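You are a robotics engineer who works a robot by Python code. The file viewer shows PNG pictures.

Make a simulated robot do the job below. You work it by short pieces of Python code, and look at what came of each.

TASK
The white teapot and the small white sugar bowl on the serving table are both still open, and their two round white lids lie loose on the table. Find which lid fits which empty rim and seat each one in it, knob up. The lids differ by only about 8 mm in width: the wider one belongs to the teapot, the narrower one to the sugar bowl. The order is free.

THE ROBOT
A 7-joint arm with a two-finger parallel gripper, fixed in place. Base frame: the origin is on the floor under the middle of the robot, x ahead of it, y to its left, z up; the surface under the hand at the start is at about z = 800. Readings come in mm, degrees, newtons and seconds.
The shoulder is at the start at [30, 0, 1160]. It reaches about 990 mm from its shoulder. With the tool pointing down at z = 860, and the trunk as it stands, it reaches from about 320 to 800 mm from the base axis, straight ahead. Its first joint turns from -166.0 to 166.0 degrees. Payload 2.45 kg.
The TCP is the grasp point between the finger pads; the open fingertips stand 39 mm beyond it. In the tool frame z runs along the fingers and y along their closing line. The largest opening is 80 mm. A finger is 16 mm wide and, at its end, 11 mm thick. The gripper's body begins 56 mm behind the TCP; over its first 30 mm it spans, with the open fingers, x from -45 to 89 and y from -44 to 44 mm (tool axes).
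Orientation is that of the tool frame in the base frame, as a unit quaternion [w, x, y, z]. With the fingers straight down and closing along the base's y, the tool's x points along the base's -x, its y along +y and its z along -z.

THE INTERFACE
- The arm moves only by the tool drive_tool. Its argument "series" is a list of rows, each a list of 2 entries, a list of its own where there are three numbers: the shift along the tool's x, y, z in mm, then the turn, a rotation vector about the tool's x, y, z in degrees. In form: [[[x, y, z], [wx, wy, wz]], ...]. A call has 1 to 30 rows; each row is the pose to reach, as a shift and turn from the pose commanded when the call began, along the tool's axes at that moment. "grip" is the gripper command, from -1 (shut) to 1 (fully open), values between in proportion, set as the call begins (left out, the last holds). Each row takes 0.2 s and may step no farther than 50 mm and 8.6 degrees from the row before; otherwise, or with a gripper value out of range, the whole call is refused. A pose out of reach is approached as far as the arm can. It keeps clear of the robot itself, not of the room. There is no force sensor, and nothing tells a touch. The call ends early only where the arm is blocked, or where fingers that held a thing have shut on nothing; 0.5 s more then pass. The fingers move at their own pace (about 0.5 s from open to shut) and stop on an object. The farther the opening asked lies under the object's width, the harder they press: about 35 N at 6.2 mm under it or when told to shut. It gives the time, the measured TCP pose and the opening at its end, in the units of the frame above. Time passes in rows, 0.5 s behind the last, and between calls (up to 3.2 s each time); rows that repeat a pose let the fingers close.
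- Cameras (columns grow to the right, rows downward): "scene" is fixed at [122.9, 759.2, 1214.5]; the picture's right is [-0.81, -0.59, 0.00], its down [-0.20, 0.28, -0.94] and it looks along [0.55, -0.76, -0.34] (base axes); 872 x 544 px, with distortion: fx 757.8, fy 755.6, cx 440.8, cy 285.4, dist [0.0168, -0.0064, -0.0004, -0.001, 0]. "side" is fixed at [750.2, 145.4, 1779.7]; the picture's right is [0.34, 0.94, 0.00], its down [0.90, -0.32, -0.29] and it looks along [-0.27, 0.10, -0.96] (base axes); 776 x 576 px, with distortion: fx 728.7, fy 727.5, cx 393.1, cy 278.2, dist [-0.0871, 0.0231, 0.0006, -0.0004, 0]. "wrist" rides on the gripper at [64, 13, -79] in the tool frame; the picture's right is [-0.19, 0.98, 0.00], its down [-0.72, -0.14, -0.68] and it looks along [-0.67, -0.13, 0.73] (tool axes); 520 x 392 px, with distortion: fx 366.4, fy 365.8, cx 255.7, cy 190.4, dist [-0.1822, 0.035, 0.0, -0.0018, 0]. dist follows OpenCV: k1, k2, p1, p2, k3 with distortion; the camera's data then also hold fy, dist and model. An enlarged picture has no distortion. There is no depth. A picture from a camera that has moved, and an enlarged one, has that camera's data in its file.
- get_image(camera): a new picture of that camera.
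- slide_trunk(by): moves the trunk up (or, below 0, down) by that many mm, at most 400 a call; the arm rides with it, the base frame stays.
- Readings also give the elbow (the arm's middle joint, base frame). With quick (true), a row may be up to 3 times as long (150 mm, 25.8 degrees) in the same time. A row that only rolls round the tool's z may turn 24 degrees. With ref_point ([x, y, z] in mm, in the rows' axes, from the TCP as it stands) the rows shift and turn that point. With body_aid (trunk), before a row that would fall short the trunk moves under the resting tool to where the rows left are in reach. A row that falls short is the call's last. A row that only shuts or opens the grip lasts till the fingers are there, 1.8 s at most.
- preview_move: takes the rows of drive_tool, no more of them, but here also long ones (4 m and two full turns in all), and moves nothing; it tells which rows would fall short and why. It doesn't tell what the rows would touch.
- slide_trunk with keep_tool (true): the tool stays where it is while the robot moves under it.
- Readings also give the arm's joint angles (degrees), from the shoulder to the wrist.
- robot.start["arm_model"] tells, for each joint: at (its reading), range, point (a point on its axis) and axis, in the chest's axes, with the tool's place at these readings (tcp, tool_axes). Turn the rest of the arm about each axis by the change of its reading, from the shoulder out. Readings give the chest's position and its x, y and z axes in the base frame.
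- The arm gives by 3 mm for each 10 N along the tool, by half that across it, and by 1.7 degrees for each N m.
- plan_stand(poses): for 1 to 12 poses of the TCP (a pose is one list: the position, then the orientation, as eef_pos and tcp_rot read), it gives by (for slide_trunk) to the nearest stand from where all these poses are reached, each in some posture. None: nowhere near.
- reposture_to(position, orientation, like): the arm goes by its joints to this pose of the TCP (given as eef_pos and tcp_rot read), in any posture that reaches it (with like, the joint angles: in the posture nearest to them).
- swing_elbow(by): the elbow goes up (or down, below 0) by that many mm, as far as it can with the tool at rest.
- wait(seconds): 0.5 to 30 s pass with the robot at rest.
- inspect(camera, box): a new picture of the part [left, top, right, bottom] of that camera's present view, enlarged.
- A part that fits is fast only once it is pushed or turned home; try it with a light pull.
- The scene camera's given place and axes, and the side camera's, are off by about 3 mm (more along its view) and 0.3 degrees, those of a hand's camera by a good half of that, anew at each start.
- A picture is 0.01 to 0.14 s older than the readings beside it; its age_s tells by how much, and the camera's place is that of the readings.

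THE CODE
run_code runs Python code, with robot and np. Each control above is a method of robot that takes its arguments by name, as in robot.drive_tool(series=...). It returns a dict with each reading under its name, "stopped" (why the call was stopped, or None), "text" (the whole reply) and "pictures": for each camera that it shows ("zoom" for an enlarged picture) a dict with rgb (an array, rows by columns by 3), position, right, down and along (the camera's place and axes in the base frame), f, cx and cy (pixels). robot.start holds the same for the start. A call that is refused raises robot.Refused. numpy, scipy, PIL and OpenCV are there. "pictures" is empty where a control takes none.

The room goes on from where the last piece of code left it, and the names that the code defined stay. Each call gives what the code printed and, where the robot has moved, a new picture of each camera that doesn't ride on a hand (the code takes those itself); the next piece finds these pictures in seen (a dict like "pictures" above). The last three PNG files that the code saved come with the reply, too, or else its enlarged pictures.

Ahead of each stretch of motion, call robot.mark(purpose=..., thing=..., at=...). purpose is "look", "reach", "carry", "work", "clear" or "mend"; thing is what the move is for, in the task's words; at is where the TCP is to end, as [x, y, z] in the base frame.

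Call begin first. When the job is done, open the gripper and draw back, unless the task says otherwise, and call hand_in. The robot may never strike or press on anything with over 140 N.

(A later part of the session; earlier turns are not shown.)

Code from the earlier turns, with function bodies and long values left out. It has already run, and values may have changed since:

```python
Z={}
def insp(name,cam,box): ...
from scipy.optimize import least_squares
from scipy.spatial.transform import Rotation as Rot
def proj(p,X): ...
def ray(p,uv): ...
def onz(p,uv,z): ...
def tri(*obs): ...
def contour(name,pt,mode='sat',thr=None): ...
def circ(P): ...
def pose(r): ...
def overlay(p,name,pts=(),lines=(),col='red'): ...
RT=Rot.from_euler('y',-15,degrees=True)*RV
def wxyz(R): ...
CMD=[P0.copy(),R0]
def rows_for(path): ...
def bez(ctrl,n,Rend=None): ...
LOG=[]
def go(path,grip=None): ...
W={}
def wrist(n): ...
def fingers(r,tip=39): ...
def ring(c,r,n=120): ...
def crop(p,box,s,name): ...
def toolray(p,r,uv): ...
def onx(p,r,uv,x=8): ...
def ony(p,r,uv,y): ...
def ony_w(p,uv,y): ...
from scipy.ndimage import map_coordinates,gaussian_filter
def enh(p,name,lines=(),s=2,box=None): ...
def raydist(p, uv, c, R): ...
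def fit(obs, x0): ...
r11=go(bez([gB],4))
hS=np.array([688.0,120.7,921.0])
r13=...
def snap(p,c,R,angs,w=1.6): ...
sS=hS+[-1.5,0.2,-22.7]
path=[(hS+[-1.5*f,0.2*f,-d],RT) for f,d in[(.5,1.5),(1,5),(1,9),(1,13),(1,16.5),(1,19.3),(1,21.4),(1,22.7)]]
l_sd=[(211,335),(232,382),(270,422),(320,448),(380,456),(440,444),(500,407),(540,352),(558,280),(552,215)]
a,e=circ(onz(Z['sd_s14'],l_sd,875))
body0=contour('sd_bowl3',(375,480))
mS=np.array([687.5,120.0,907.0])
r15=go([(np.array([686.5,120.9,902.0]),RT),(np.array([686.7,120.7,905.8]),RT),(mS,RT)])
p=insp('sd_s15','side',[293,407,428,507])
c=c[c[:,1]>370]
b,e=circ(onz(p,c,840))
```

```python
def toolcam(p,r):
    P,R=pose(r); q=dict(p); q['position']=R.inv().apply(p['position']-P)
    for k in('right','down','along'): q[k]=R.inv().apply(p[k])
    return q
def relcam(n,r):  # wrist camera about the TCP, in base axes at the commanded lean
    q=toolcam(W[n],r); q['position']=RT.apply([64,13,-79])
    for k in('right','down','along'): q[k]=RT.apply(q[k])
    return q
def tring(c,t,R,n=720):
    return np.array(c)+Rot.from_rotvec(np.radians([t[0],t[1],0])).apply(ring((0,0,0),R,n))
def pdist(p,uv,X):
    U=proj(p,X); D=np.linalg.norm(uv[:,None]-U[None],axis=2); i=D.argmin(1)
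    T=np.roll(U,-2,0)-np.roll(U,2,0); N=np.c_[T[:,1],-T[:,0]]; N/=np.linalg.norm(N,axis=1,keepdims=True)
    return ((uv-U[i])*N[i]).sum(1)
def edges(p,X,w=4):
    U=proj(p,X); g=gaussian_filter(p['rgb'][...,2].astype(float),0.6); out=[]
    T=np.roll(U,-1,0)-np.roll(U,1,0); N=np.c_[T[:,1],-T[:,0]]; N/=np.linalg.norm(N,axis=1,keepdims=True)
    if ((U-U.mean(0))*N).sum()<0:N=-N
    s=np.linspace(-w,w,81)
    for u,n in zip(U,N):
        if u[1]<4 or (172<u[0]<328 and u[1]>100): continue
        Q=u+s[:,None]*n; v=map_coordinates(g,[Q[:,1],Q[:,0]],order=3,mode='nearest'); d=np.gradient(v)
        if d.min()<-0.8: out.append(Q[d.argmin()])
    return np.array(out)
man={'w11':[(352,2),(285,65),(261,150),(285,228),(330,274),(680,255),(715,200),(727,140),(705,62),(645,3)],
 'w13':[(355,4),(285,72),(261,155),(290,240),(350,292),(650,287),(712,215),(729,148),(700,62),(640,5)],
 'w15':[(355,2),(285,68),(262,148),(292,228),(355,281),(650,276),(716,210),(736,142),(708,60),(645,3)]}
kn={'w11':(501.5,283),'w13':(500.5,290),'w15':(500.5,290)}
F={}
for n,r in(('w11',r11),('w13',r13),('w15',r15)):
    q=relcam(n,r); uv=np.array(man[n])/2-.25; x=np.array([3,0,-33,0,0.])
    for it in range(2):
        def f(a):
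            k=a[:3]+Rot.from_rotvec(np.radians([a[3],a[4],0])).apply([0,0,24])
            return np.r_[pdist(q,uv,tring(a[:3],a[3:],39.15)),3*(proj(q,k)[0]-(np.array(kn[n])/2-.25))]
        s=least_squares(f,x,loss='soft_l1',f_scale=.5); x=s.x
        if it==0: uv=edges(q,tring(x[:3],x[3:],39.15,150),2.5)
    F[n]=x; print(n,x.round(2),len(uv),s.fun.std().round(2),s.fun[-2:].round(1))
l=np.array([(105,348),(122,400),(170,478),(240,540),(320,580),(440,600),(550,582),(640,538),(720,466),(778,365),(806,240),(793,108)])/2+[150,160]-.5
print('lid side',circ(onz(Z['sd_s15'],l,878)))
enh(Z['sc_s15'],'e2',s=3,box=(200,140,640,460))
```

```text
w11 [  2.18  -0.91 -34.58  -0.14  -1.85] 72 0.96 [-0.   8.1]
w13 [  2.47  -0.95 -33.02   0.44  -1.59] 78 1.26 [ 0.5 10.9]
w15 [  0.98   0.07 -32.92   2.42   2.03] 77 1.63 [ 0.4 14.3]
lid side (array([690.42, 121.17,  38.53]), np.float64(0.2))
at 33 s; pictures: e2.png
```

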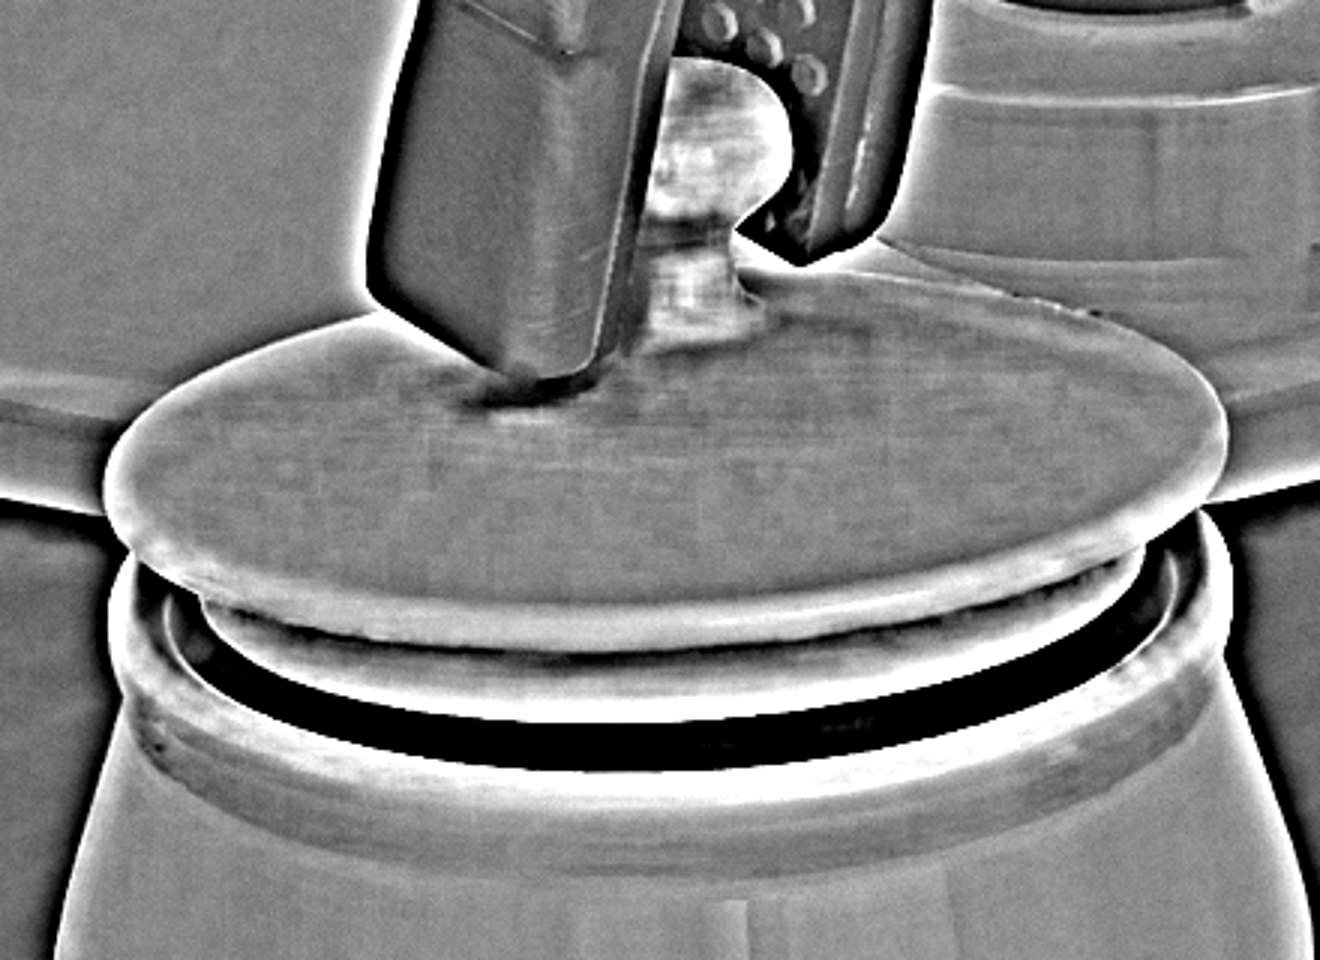

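```python
dR=Rot.from_rotvec(np.radians([-2.1,-3.5,0])); off=np.array([2.3,1.0,-32.0])
R2=dR*RT; m2=mS+off-dR.apply(off)+[1.1,-1.1,-0.5]
robot.mark(purpose='mend',thing='narrower lid (sugar bowl lid)',at=m2.tolist())
r16=go(bez([m2],3,R2))
wrist('w16')
p=insp('sc_s16','scene',[300,255,450,349]); enh(p,'sc_s16',s=3,box=(200,140,640,460))
p=insp('sd_s16','side',[293,407,428,507])
c=contour('sd_s16',(375,485)); c=c[c[:,1]>370]; b,e=circ(onz(p,c,840)); print('body',b,e)
enh(p,'sd_s16',[ring((b[0],b[1],877),39.0,60)],box=(150,160,620,520))
```

```text
clock: 33.9
eef_pos: [687.6, 119.9, 905.6]
tcp_rot: [0.159, -0.002, 0.987, -0.019]
opening: 19.6
joint angles: [-10.9, 52.8, 1.8, 89.7, -20.0, 21.0, 29.2]
elbow: [371.2, 69.0, 1375.1]
joints allow a turn about the tool's z of: [210.0, -230.0]
trunk travel left (down, up): [-189.0, 351.0]
chest position: [-0.1, -1.2, 1160.5]
chest axes: [[1.0, 0.0, -0.0004], [0.0, 1.0, -0.0001], [0.0004, 0.0001, 1.0]]
cmd [686.65 120.07 906.32] err [ 0.95 -0.17 -0.72] [-0.09  0.2  -0.06]
sc_s16 (545, 872, 3) {'position': array([ 122.9,  759.2, 1214.5]), 'right': array([-0.8102, -0.5862,  0.    ]), 'down': array([-0.2011,  0.2779, -0.9393]), 'along': array([ 0.5506, -0.761 , -0.343 ]), 'f': 4382.5, 'cx': 816.0, 'cy': 176.1, 'age_s': 0.101}
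sd_s16 (577, 776, 3) {'position': array([ 750.2,  145.4, 1779.7]), 'right': array([0.3381, 0.9411, 0.    ]), 'down': array([ 0.9013, -0.3238, -0.2877]), 'along': array([-0.2708,  0.0973, -0.9577]), 'f': 4124.5, 'cx': 574.1, 'cy': -732.3, 'age_s': 0.101}
body [690.86 120.22  44.34] 0.06
at 34 s; pictures: scene, side, w16.png, sc_s16.png, sd_s16.png
```

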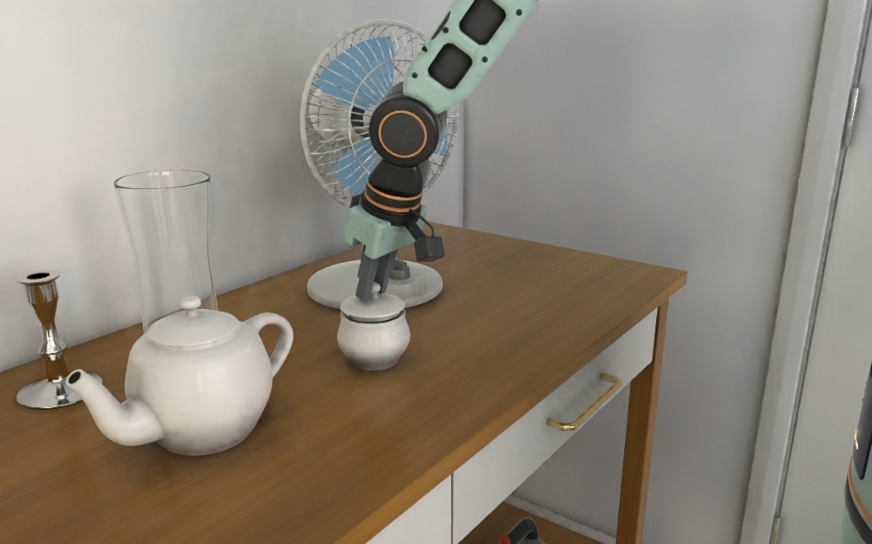

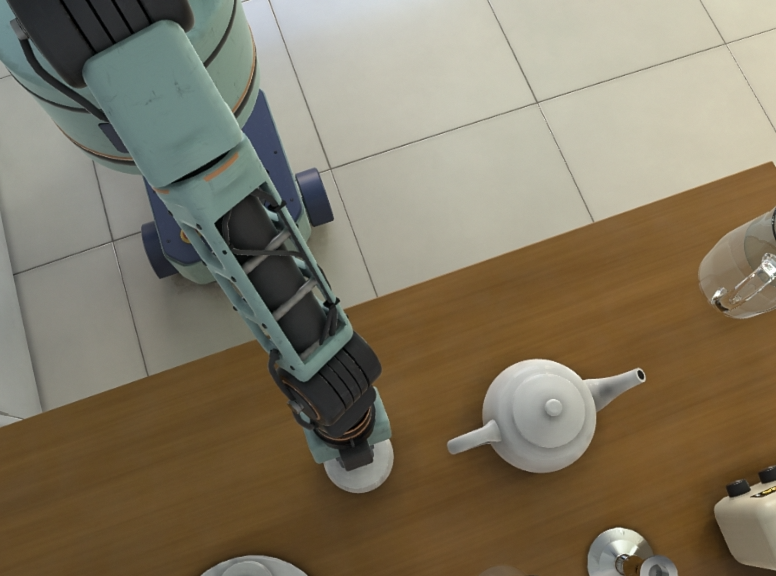

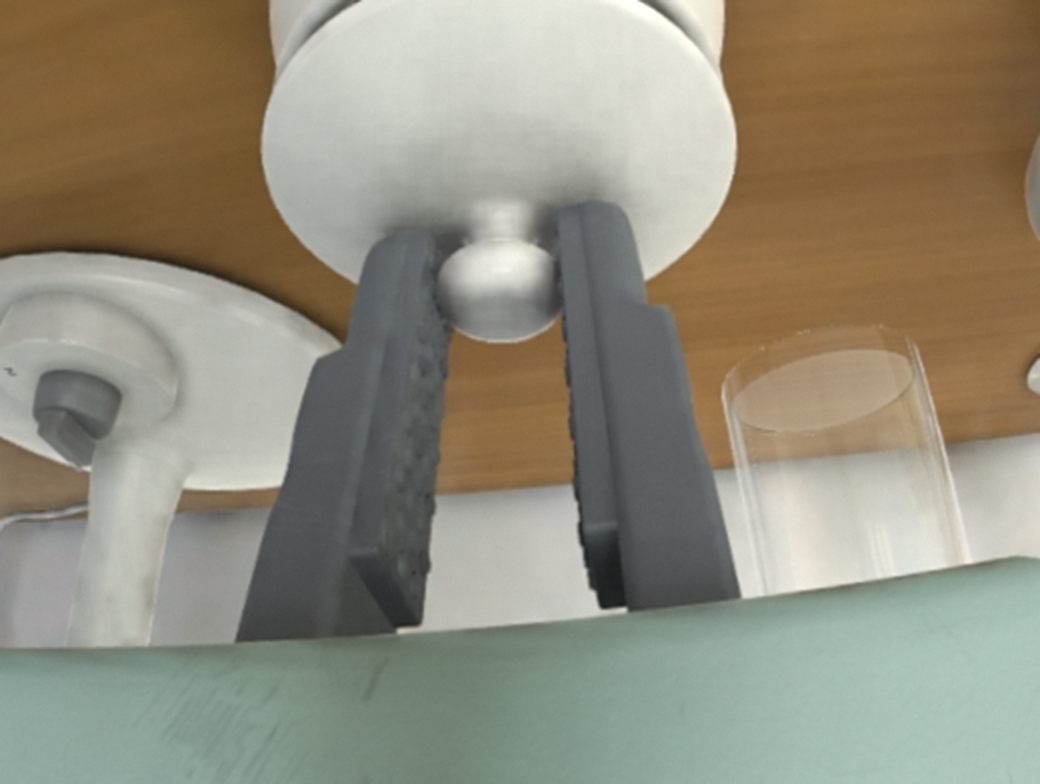

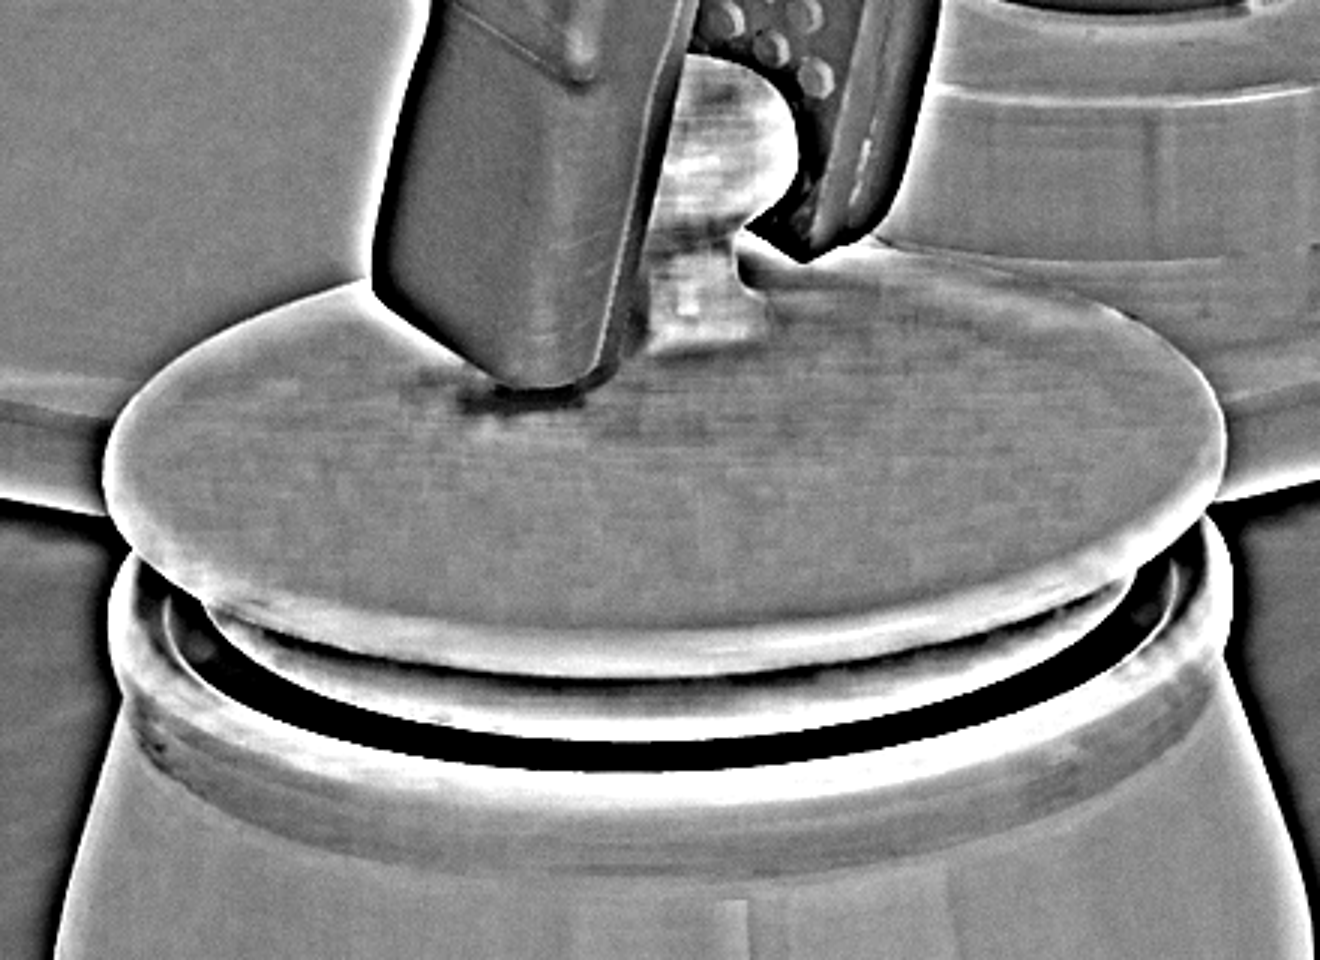

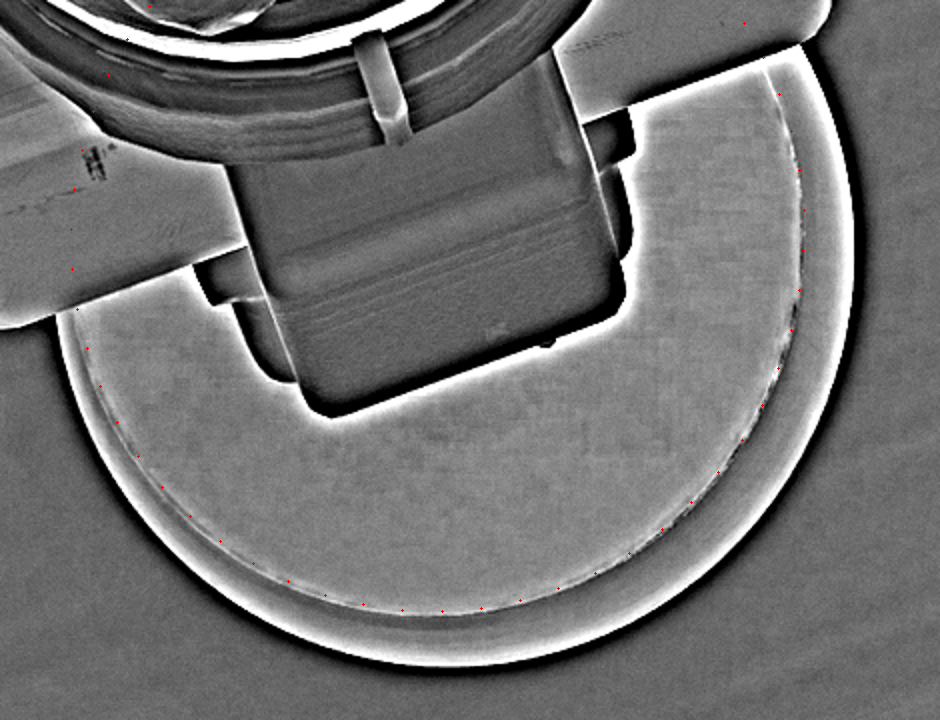

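```python
sS=m2+[0,0,-8.4]
robot.mark(purpose='carry',thing='narrower lid (sugar bowl lid)',at=sS.tolist())
r17=go(bez([sS],5))
wrist('w17')
p=insp('sc_s17','scene',[300,255,450,349])
p=insp('sd_s17','side',[293,407,428,507])
```

```text
clock: 35.1
eef_pos: [687.0, 119.5, 898.2]
tcp_rot: [0.158, -0.002, 0.987, -0.019]
opening: 19.6
joint angles: [-11.1, 53.7, 1.4, 89.6, -20.1, 20.4, 29.4]
elbow: [372.7, 66.4, 1369.4]
joints allow a turn about the tool's z of: [210.0, -230.0]
trunk travel left (down, up): [-189.0, 351.0]
chest position: [-0.2, -1.4, 1160.5]
chest axes: [[1.0, 0.0001, -0.0003], [-0.0001, 1.0, 0.0], [0.0003, 0.0, 1.0]]
cmd [686.65 120.07 897.92] err [ 0.35 -0.57  0.28] [-0.09  0.31 -0.07]
sc_s17 (545, 872, 3) {'position': array([ 122.9,  759.2, 1214.5]), 'right': array([-0.8102, -0.5862,  0.    ]), 'down': array([-0.2011,  0.2779, -0.9393]), 'along': array([ 0.5506, -0.761 , -0.343 ]), 'f': 4382.5, 'cx': 816.0, 'cy': 176.1, 'age_s': 0.095}
sd_s17 (577, 776, 3) {'position': array([ 750.2,  145.4, 1779.7]), 'right': array([0.3381, 0.9411, 0.    ]), 'down': array([ 0.9013, -0.3238, -0.2877]), 'along': array([-0.2708,  0.0973, -0.9577]), 'f': 4124.5, 'cx': 574.1, 'cy': -732.3, 'age_s': 0.095}
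at 35 s; pictures: scene, side, w17.png, sc_s17.png, sd_s17.png
```

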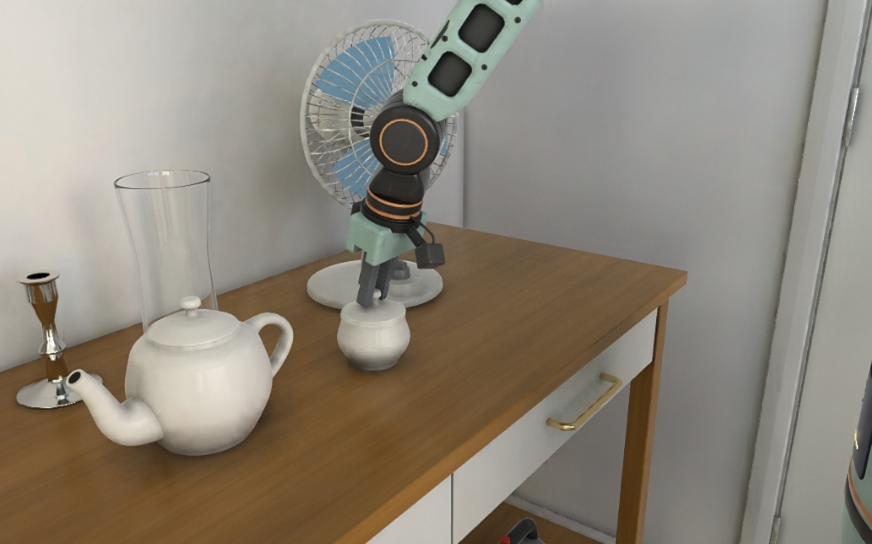

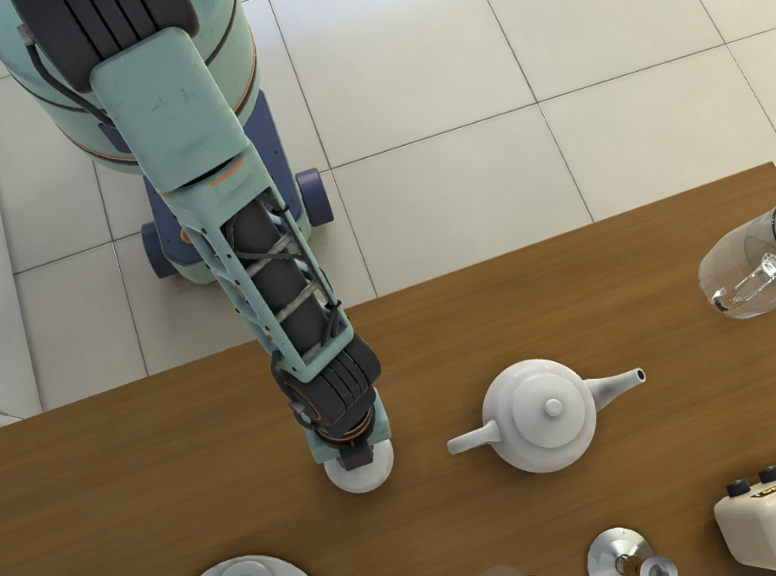

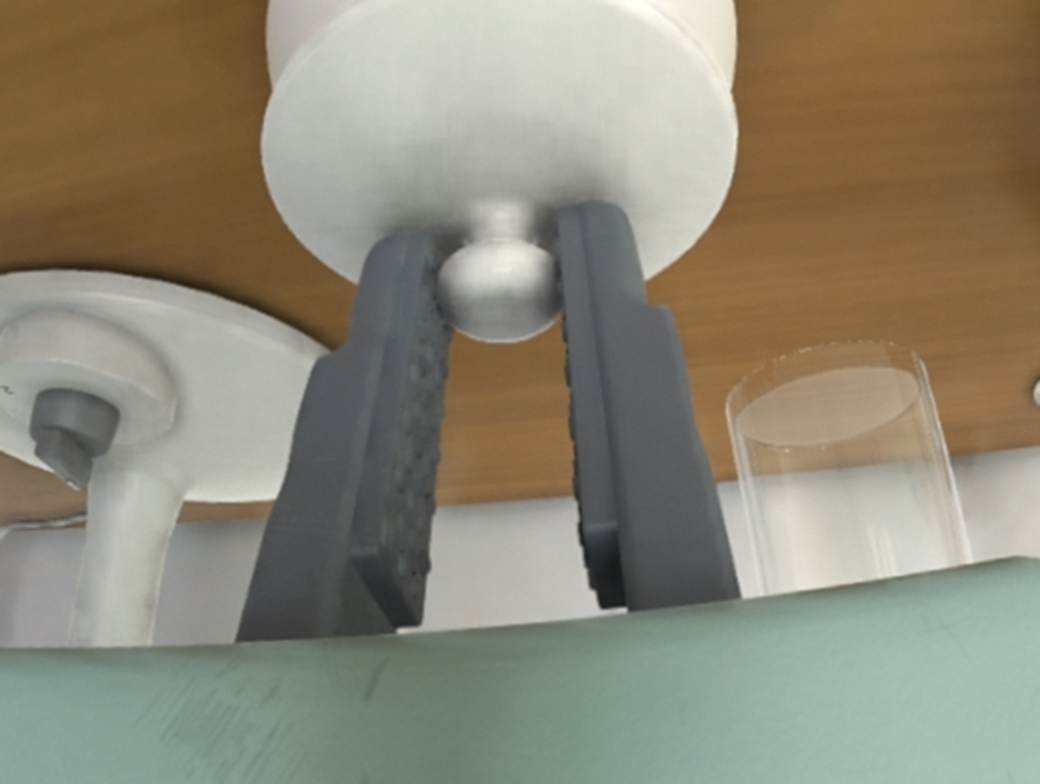

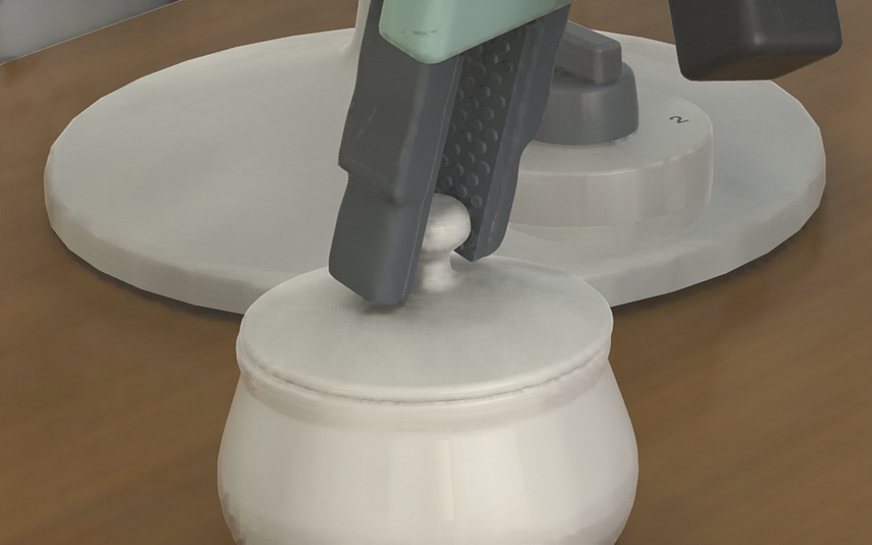

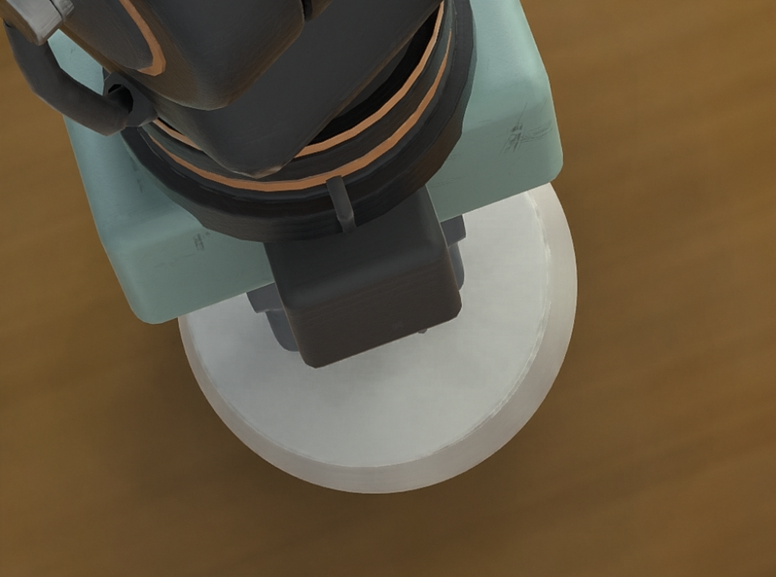

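```python
end=np.array([590.0,105.0,1060.0])
robot.mark(purpose='clear',thing='narrower lid (sugar bowl lid)',at=end.tolist())
r18=go([(CMD[0],CMD[1])],grip=25.5/40-1)
if r18['opening']>23.5:
    z2=R2.apply([0,0,1])
    go(bez([sS-z2*50],4))
    go(bez([CMD[0]-z2*60,end],7,RT),grip=1)
    insp('sc_end','scene',[110,240,430,440])
    insp('sd_end','side',[310,340,660,510])
    insp('sc_end_b','scene',[300,275,450,369])
```

```text
clock: 35.9
eef_pos: [686.3, 121.1, 899.9]
tcp_rot: [0.16, -0.002, 0.987, -0.019]
opening: 24.9
joint angles: [-11.1, 53.5, 1.5, 89.6, -20.1, 20.5, 29.3]
elbow: [372.7, 66.4, 1369.4]
joints allow a turn about the tool's z of: [210.0, -230.0]
trunk travel left (down, up): [-189.0, 351.0]
chest position: [-0.4, -1.4, 1160.5]
chest axes: [[1.0, 0.0001, -0.0001], [-0.0001, 1.0, 0.0], [0.0001, 0.0, 1.0]]
cmd [686.65 120.07 897.92] err [-0.35  1.03  1.98] [-0.09  0.08 -0.06]
clock: 37.2
eef_pos: [670.8, 120.6, 945.0]
tcp_rot: [0.16, -0.002, 0.987, -0.019]
opening: 25.2
joint angles: [-11.3, 47.3, 1.9, 93.8, -19.4, 22.6, 29.0]
elbow: [348.9, 63.4, 1407.6]
joints allow a turn about the tool's z of: [210.0, -230.0]
trunk travel left (down, up): [-189.0, 351.0]
chest position: [-0.2, -1.4, 1160.5]
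chest axes: [[1.0, 0.0001, -0.0003], [-0.0001, 1.0, 0.0], [0.0003, 0.0, 1.0]]
cmd [670.79 121.82 945.3 ] err [ 0.01 -1.22 -0.3 ] [-0.09  0.08 -0.06]
clock: 39.1
eef_pos: [589.3, 104.8, 1059.2]
tcp_rot: [0.131, -0.002, 0.991, -0.002]
opening: 79.7
joint angles: [-5.4, 28.7, 8.0, 107.3, -14.3, 30.4, 23.4]
elbow: [257.0, 27.1, 1496.4]
joints allow a turn about the tool's z of: [210.0, -230.0]
trunk travel left (down, up): [-189.0, 351.0]
chest position: [-0.2, -1.4, 1160.5]
chest axes: [[1.0, 0.0001, -0.0003], [-0.0001, 1.0, 0.0], [0.0003, 0.0, 1.0]]
cmd [ 590.  105. 1060.] err [-0.7 -0.2 -0.8] [-0.26 -0.06  0.2 ]
sc_end (545, 872, 3) {'position': array([ 122.9,  759.2, 1214.5]), 'right': array([-0.8102, -0.5862,  0.    ]), 'down': array([-0.2011,  0.2779, -0.9393]), 'along': array([ 0.5506, -0.761 , -0.343 ]), 'f': 2059.5, 'cx': 898.1, 'cy': 123.7, 'age_s': 0.077}
sd_end (577, 776, 3) {'position': array([ 750.2,  145.4, 1779.7]), 'right': array([0.3381, 0.9411, 0.    ]), 'down': array([ 0.9013, -0.3238, -0.2877]), 'along': array([-0.2708,  0.0973, -0.9577]), 'f': 1587.3, 'cx': 182.6, 'cy': -36.9, 'age_s': 0.076}
sc_end_b (545, 872, 3) {'position': array([ 122.9,  759.2, 1214.5]), 'right': array([-0.8102, -0.5862,  0.    ]), 'down': array([-0.2011,  0.2779, -0.9393]), 'along': array([ 0.5506, -0.761 , -0.343 ]), 'f': 4378.6, 'cx': 815.6, 'cy': 60.3, 'age_s': 0.077}
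at 39 s; pictures: scene, side, sc_end.png, sd_end.png, sc_end_b.png
```

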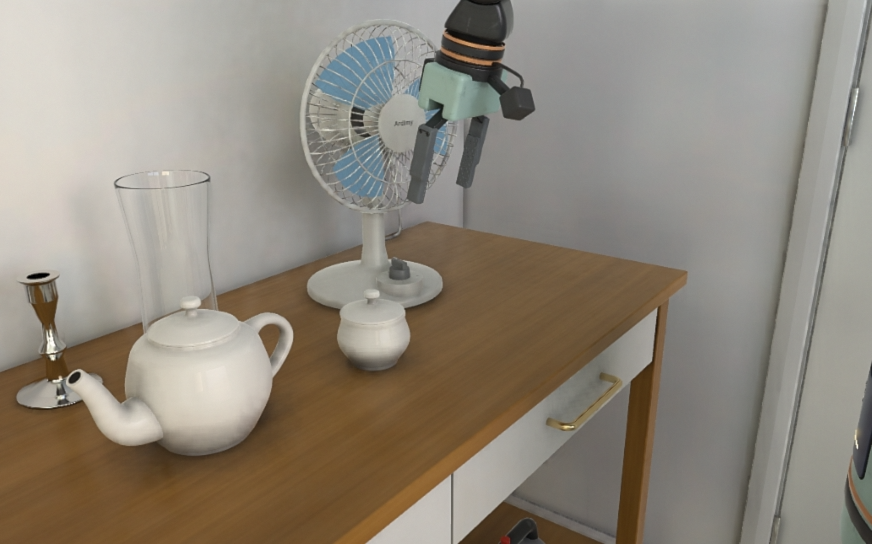

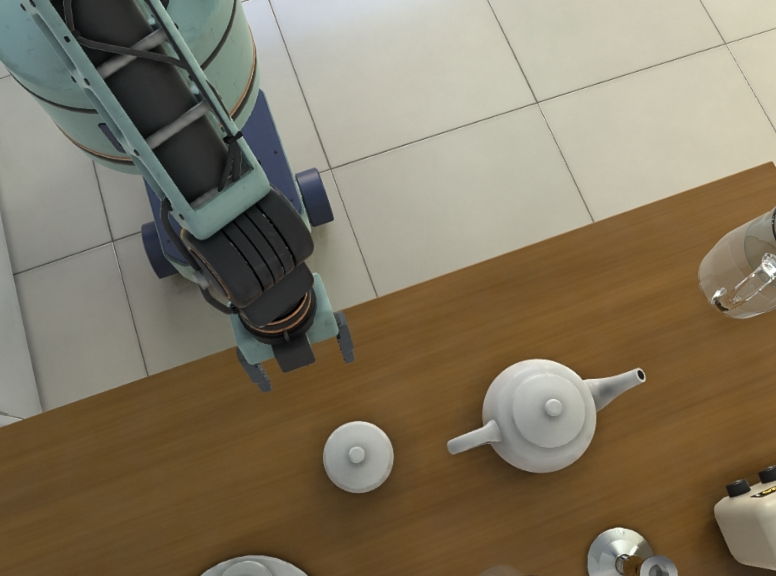

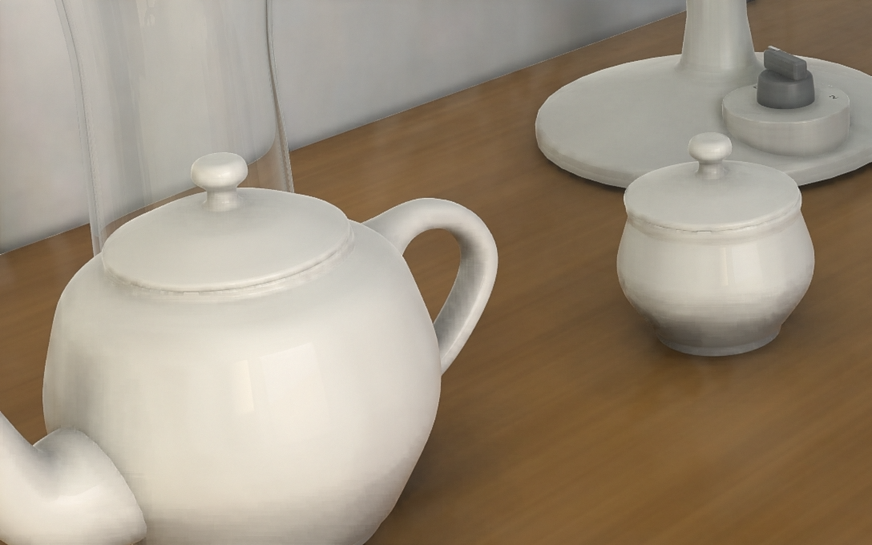

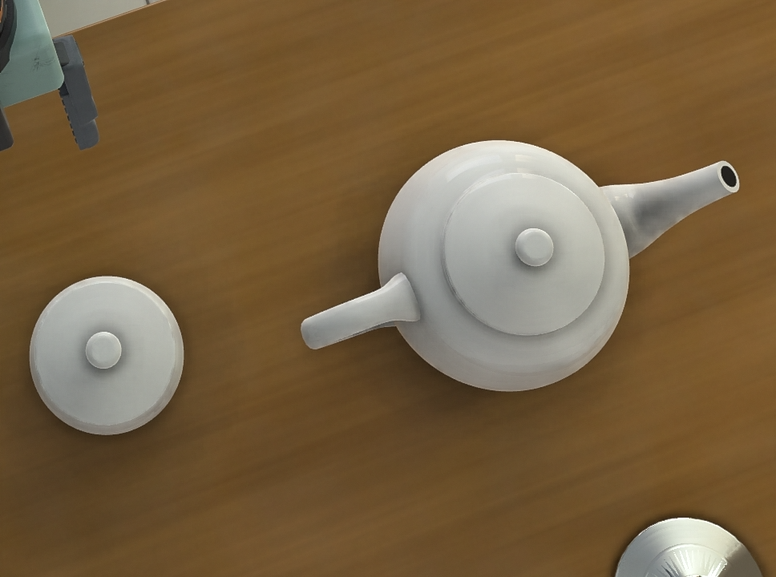

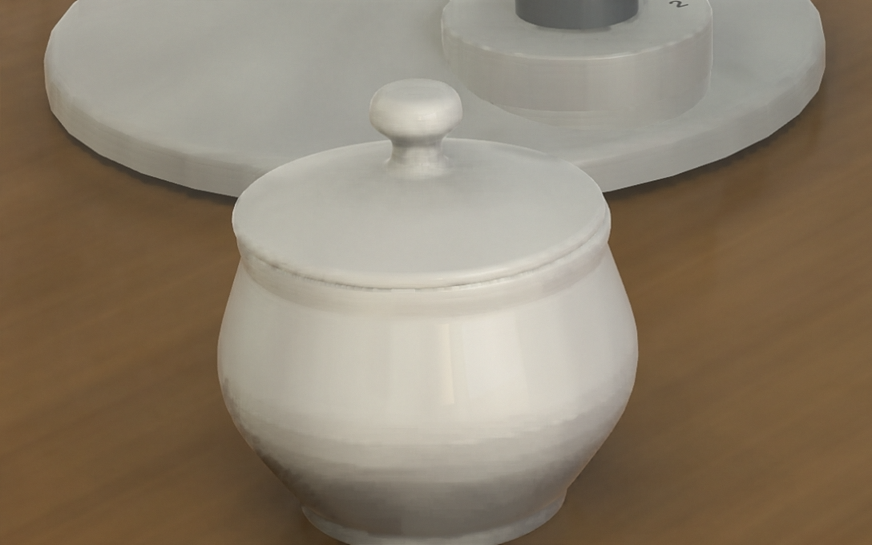

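Request:
hand_in()

```text
Handed in.
```

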